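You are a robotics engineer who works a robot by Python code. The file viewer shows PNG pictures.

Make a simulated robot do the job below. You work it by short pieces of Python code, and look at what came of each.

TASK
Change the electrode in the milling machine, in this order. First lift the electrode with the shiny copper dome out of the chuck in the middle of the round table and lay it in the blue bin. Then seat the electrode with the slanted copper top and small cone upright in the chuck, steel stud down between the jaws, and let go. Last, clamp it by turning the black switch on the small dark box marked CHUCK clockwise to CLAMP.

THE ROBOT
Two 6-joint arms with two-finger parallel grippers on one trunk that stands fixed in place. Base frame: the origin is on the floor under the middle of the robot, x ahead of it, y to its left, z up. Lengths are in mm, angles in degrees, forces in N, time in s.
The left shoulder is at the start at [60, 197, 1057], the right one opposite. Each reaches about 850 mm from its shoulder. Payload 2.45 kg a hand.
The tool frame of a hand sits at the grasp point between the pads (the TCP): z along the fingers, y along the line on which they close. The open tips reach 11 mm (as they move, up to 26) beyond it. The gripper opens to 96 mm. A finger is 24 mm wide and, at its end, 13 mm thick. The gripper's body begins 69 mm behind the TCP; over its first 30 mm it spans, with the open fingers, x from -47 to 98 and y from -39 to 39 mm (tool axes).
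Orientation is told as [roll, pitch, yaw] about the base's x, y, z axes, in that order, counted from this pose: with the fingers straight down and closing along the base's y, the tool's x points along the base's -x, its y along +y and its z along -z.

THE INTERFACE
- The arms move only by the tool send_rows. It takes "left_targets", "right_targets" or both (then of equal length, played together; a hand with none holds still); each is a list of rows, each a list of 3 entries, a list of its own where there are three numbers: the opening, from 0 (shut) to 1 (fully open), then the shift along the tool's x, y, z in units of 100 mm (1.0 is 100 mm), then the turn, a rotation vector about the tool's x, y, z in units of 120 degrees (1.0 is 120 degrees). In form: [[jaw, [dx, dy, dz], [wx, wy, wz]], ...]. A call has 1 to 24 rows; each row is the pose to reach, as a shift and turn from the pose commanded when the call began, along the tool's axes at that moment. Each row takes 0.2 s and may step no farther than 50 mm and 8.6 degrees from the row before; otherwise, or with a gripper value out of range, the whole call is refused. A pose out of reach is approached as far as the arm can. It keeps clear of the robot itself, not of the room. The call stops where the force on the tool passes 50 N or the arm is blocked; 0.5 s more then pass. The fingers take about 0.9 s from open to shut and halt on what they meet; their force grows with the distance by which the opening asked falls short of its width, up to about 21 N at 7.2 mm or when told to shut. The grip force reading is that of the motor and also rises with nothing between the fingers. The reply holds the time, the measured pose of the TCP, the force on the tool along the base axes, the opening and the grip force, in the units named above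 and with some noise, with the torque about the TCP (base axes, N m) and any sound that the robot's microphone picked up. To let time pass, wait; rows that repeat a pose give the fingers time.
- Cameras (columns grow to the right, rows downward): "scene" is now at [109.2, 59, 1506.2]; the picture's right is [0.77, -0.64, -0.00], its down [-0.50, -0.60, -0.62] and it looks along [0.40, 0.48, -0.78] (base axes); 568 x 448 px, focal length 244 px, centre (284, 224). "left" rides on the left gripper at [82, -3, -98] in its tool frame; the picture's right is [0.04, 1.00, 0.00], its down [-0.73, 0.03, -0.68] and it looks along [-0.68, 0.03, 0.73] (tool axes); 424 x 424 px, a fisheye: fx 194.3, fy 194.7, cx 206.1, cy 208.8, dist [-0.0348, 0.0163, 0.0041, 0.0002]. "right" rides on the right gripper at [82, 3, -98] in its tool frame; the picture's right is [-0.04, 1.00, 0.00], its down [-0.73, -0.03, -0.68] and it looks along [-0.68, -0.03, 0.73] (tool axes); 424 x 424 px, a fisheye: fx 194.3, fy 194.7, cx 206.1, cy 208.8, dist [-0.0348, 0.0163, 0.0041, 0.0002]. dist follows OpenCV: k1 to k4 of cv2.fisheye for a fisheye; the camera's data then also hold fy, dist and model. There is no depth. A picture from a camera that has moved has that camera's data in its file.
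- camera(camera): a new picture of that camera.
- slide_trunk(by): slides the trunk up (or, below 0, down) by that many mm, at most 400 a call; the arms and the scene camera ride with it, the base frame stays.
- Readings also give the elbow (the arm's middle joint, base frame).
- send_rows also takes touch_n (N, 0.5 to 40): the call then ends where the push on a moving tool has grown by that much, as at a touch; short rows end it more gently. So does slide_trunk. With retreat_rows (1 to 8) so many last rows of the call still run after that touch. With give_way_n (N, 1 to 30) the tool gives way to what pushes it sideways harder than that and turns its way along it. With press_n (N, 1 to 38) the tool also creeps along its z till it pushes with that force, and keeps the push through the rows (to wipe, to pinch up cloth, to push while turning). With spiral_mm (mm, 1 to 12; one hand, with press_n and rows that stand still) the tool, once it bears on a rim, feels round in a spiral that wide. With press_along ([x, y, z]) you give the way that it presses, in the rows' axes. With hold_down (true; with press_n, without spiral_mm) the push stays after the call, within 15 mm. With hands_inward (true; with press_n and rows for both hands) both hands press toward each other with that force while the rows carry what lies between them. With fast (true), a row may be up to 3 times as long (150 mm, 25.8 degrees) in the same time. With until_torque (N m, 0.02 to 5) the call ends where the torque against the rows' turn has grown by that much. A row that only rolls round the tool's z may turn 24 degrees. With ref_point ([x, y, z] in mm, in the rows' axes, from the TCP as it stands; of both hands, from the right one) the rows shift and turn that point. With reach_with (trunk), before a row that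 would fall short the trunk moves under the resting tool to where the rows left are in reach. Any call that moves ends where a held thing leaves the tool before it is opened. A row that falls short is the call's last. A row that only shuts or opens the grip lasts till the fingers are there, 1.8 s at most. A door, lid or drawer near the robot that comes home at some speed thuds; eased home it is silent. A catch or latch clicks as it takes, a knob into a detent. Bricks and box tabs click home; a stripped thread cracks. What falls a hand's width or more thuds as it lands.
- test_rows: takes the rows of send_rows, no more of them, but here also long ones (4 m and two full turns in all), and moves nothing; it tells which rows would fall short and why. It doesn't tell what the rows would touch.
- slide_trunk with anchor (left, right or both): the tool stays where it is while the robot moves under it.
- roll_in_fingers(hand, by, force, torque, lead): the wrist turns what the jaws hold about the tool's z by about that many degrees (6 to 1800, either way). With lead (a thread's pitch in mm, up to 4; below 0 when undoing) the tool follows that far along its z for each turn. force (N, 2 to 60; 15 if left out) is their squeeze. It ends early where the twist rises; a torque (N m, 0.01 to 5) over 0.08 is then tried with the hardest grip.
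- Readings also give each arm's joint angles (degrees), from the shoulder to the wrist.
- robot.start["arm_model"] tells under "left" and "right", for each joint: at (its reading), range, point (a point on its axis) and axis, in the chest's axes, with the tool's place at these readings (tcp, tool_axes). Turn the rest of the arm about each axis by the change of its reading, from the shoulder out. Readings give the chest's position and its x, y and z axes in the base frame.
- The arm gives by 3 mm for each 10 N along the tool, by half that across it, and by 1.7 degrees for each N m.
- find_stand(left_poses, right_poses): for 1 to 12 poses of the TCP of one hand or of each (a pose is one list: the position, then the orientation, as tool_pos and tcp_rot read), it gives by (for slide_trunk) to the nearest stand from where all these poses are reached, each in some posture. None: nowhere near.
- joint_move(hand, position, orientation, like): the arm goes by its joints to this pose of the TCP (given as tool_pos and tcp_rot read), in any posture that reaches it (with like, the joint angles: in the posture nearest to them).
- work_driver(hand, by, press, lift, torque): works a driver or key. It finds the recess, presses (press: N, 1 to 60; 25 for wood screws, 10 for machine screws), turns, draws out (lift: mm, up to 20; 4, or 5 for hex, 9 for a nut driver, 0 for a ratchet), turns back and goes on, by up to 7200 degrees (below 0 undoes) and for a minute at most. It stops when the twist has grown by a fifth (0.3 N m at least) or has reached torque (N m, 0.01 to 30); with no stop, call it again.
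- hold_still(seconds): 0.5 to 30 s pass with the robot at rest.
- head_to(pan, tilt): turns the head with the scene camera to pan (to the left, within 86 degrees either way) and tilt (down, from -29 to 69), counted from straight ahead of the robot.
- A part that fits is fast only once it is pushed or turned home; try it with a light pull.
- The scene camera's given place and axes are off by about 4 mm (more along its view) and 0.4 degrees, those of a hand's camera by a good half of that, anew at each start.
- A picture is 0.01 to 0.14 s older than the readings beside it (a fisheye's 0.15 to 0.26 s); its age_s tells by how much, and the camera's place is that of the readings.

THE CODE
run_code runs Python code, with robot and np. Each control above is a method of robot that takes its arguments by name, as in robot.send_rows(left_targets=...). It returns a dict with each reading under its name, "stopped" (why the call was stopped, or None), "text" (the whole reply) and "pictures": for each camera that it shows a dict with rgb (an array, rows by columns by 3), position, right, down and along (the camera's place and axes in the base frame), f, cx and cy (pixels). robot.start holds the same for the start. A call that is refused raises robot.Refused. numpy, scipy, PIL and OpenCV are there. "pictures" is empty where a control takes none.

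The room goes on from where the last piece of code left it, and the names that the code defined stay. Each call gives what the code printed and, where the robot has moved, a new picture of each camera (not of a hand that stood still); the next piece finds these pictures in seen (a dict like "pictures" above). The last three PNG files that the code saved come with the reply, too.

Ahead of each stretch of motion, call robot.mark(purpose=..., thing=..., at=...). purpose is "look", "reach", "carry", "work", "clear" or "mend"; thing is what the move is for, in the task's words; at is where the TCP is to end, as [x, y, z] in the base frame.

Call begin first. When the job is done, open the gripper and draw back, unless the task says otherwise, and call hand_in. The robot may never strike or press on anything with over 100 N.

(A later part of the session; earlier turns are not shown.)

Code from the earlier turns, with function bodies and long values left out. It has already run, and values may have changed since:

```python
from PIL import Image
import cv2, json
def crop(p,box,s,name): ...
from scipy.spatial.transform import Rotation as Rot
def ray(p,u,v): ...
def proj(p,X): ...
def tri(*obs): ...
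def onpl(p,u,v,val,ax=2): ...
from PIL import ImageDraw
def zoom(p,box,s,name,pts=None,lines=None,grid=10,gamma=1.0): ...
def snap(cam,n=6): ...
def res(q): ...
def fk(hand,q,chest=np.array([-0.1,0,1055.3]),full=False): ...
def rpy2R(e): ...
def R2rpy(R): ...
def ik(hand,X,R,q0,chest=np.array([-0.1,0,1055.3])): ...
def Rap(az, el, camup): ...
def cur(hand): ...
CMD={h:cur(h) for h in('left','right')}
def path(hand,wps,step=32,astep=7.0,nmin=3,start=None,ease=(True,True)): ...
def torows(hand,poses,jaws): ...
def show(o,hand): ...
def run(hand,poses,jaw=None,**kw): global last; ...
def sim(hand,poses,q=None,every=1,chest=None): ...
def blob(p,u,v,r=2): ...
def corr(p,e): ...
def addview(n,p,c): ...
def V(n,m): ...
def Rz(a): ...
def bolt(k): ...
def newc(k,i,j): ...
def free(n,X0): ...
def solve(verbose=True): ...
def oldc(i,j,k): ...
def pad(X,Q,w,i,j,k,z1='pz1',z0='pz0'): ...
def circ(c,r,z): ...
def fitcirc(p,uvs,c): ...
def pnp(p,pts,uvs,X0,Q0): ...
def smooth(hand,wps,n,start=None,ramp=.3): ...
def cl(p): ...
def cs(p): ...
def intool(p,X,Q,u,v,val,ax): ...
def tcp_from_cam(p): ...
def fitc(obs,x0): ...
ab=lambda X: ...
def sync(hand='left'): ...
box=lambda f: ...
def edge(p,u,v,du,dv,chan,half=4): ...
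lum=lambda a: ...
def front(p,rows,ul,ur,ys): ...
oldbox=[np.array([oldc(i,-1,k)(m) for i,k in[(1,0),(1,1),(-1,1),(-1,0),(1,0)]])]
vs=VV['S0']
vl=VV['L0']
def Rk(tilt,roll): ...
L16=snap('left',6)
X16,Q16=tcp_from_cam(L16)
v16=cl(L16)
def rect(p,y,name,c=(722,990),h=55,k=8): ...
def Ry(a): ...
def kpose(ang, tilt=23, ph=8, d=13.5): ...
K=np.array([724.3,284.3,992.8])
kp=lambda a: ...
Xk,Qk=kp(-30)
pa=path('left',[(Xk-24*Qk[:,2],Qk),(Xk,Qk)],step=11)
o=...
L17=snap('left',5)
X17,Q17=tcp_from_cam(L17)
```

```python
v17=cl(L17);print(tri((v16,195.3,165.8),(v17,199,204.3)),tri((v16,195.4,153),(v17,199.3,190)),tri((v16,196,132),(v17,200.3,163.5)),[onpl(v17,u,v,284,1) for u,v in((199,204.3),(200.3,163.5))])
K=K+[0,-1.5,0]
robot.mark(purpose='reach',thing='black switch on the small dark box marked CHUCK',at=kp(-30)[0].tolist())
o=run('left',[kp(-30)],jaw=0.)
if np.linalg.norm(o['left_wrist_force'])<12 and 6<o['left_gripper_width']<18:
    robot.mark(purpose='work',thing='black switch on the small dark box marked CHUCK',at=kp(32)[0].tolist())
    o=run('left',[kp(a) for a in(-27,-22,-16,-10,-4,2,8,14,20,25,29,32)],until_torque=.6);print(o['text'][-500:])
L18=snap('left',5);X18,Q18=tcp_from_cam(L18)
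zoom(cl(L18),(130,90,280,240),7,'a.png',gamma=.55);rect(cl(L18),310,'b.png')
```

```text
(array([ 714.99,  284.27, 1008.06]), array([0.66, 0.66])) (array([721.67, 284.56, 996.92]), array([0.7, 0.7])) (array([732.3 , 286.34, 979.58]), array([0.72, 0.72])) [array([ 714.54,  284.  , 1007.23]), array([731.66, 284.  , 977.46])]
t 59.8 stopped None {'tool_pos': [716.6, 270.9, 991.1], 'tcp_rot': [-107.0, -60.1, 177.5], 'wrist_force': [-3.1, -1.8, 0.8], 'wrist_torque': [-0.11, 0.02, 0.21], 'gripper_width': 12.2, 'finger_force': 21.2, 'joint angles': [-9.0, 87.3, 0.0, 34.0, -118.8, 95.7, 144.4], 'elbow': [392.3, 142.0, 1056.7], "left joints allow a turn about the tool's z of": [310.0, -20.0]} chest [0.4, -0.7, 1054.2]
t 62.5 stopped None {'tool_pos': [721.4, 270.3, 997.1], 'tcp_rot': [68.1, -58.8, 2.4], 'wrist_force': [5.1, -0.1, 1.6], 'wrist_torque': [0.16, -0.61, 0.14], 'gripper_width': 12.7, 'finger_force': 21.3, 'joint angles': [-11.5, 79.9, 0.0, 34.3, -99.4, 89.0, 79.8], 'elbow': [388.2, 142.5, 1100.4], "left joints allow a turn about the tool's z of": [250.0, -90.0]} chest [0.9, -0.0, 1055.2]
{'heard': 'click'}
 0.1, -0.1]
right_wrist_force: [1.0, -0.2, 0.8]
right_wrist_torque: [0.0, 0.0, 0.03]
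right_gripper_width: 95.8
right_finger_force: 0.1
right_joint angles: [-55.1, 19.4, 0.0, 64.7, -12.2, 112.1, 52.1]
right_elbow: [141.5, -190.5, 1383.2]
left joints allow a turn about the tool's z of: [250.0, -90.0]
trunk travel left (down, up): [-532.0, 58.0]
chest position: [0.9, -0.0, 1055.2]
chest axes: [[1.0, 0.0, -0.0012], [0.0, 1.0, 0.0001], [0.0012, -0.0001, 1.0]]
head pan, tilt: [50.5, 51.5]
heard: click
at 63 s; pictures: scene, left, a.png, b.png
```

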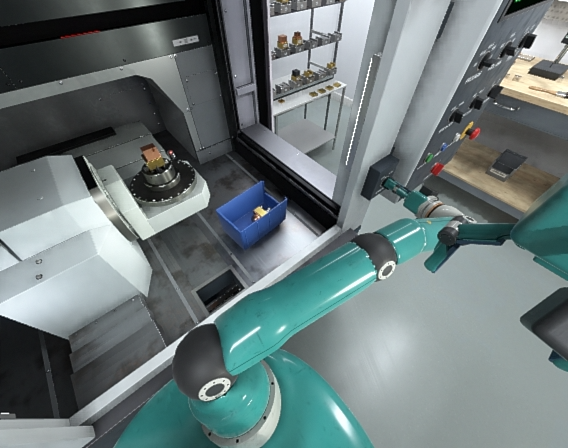

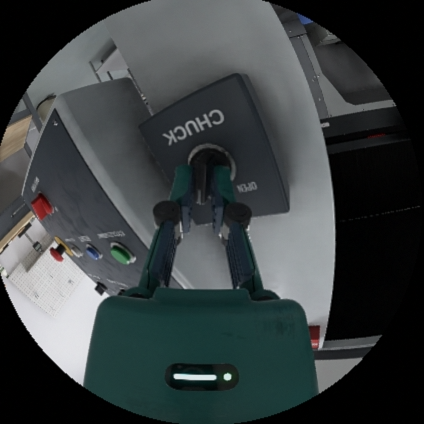

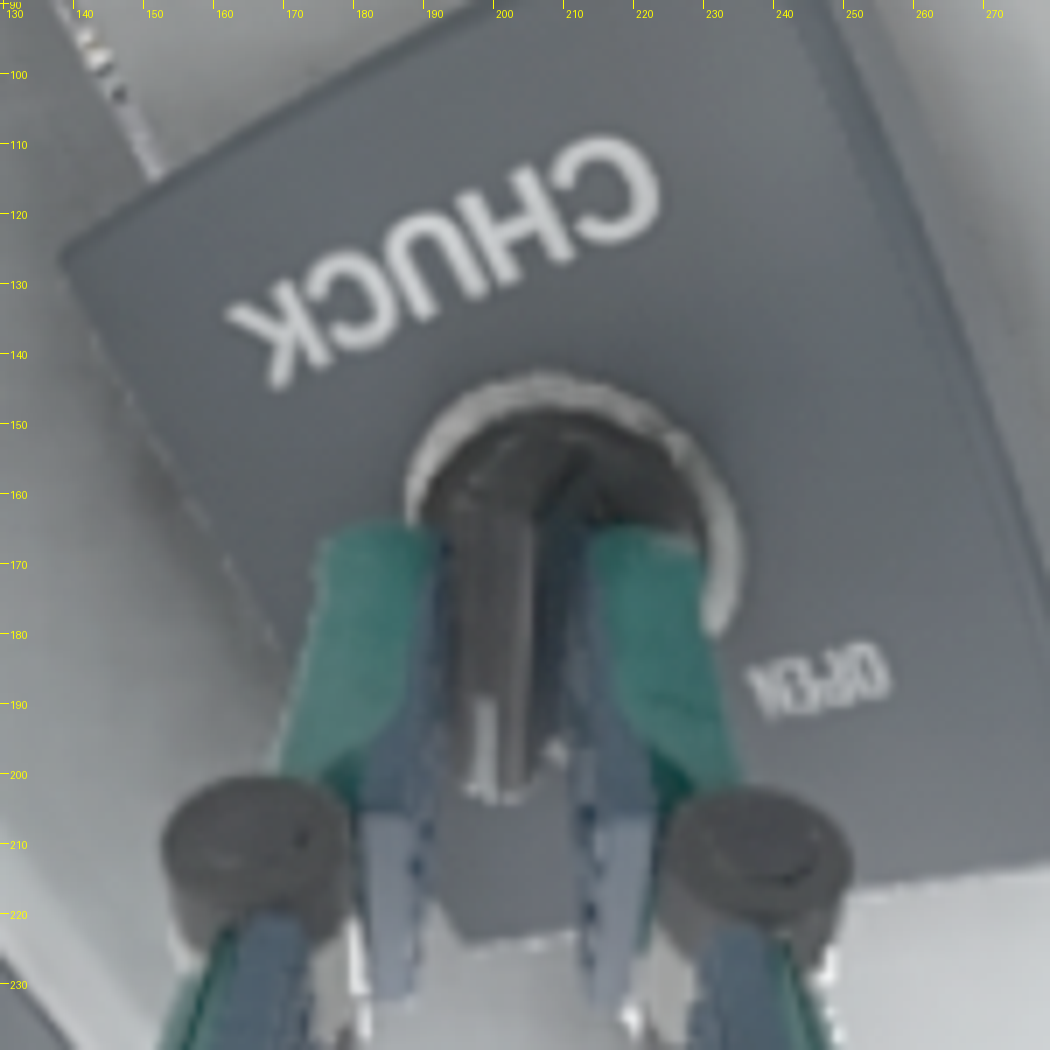

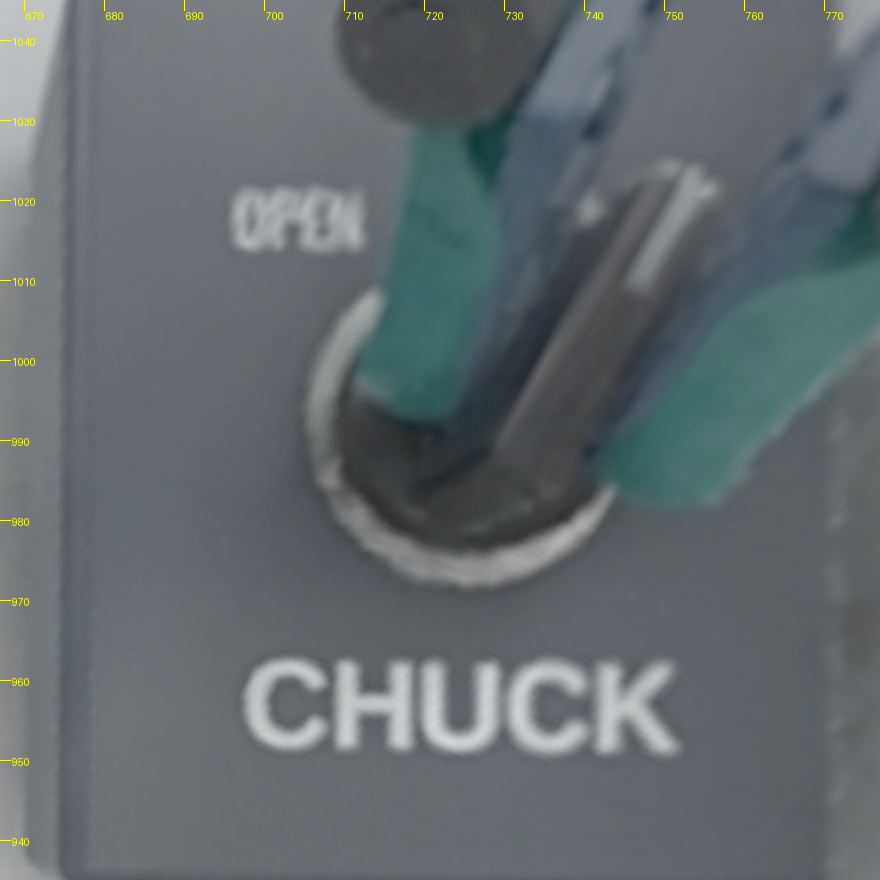

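```python
Xc,Qc=CMD['left'];END=Xc-115*Qc[:,2]
robot.mark(purpose='clear',thing='black switch on the small dark box marked CHUCK',at=END.tolist())
st=(Xc-2*Qc[:,2],Qc)
pb=[st]+path('left',[(END,Qc)],step=26,start=st)
o=run('left',pb,jaw=np.r_[.3,.3,np.linspace(.35,.8,len(pb)-2)])
L19=snap('left',5);S19=snap('scene',5)
rect(cl(L19),310,'a.png')
zoom(cs(S19),(115,130,300,260),6,'b.png',gamma=.7,lines=oldbox)
```

```text
t 64.5 stopped None {'tool_pos': [687.8, 163.1, 1018.9], 'tcp_rot': [67.9, -57.7, 2.5], 'wrist_force': [-0.7, -0.5, 0.1], 'wrist_torque': [-0.05, 0.0, -0.02], 'gripper_width': 76.7, 'finger_force': 0.1, 'joint angles': [-22.2, 82.0, 0.0, 32.3, -94.5, 98.6, 77.6], 'elbow': [373.2, 82.8, 1108.3], "left joints allow a turn about the tool's z of": [250.0, -90.0]} chest [1.4, 0.1, 1056.0]
at 64 s; pictures: scene, left, a.png, b.png
```

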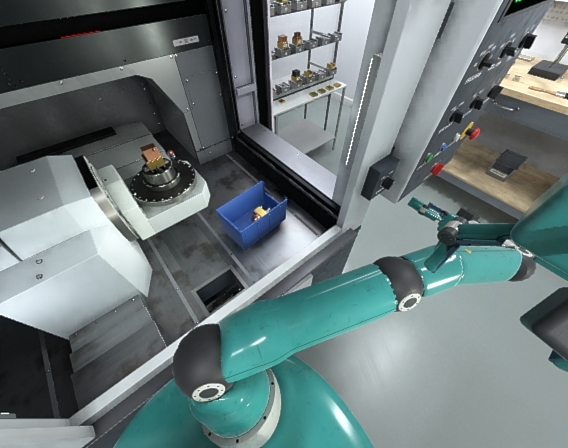

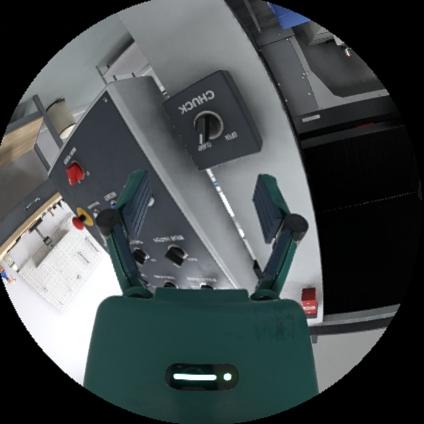

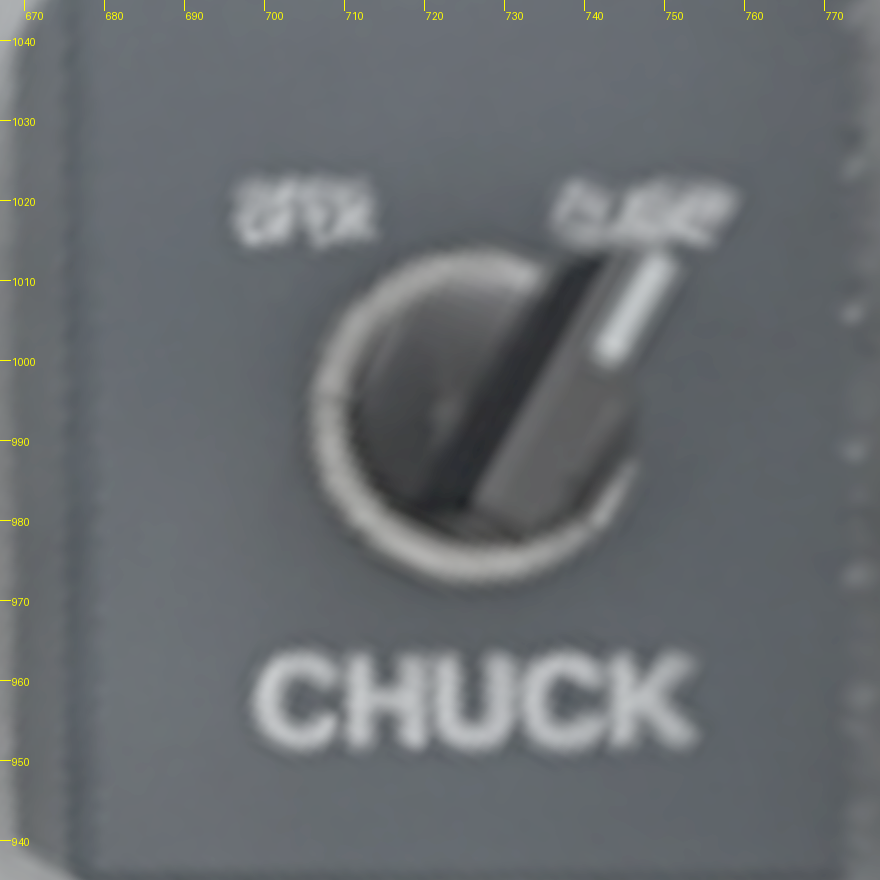

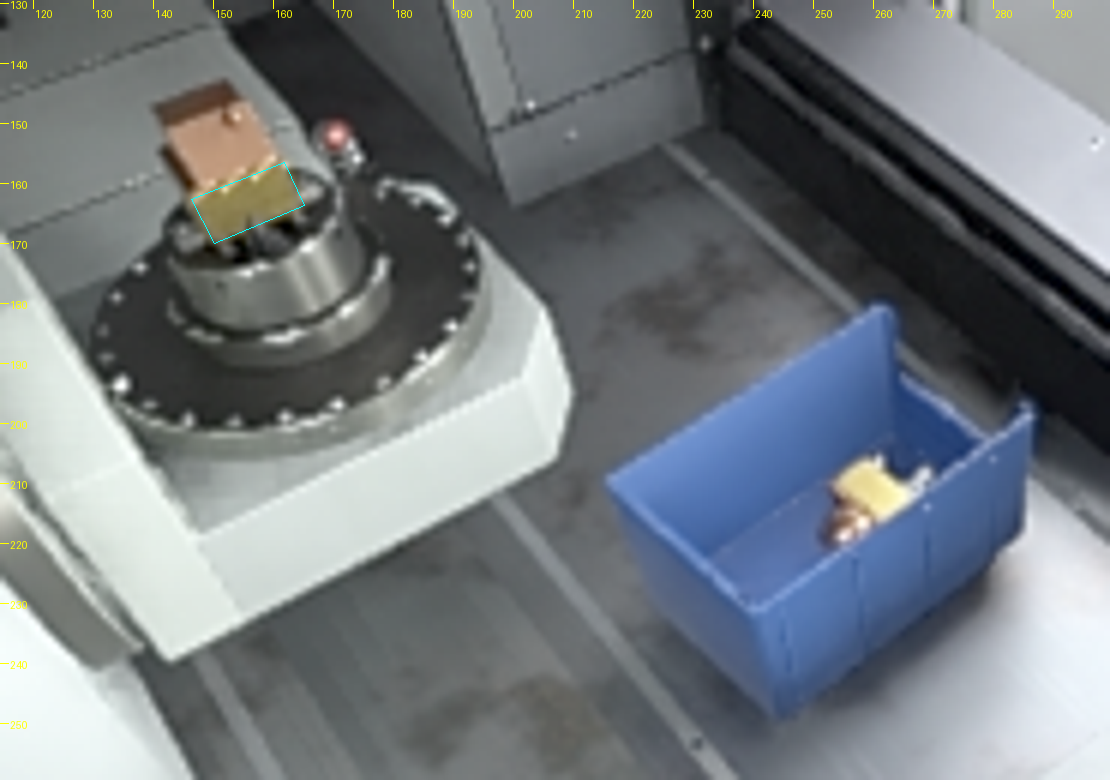

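Request:
hand_in()

```text
Handed in.
```

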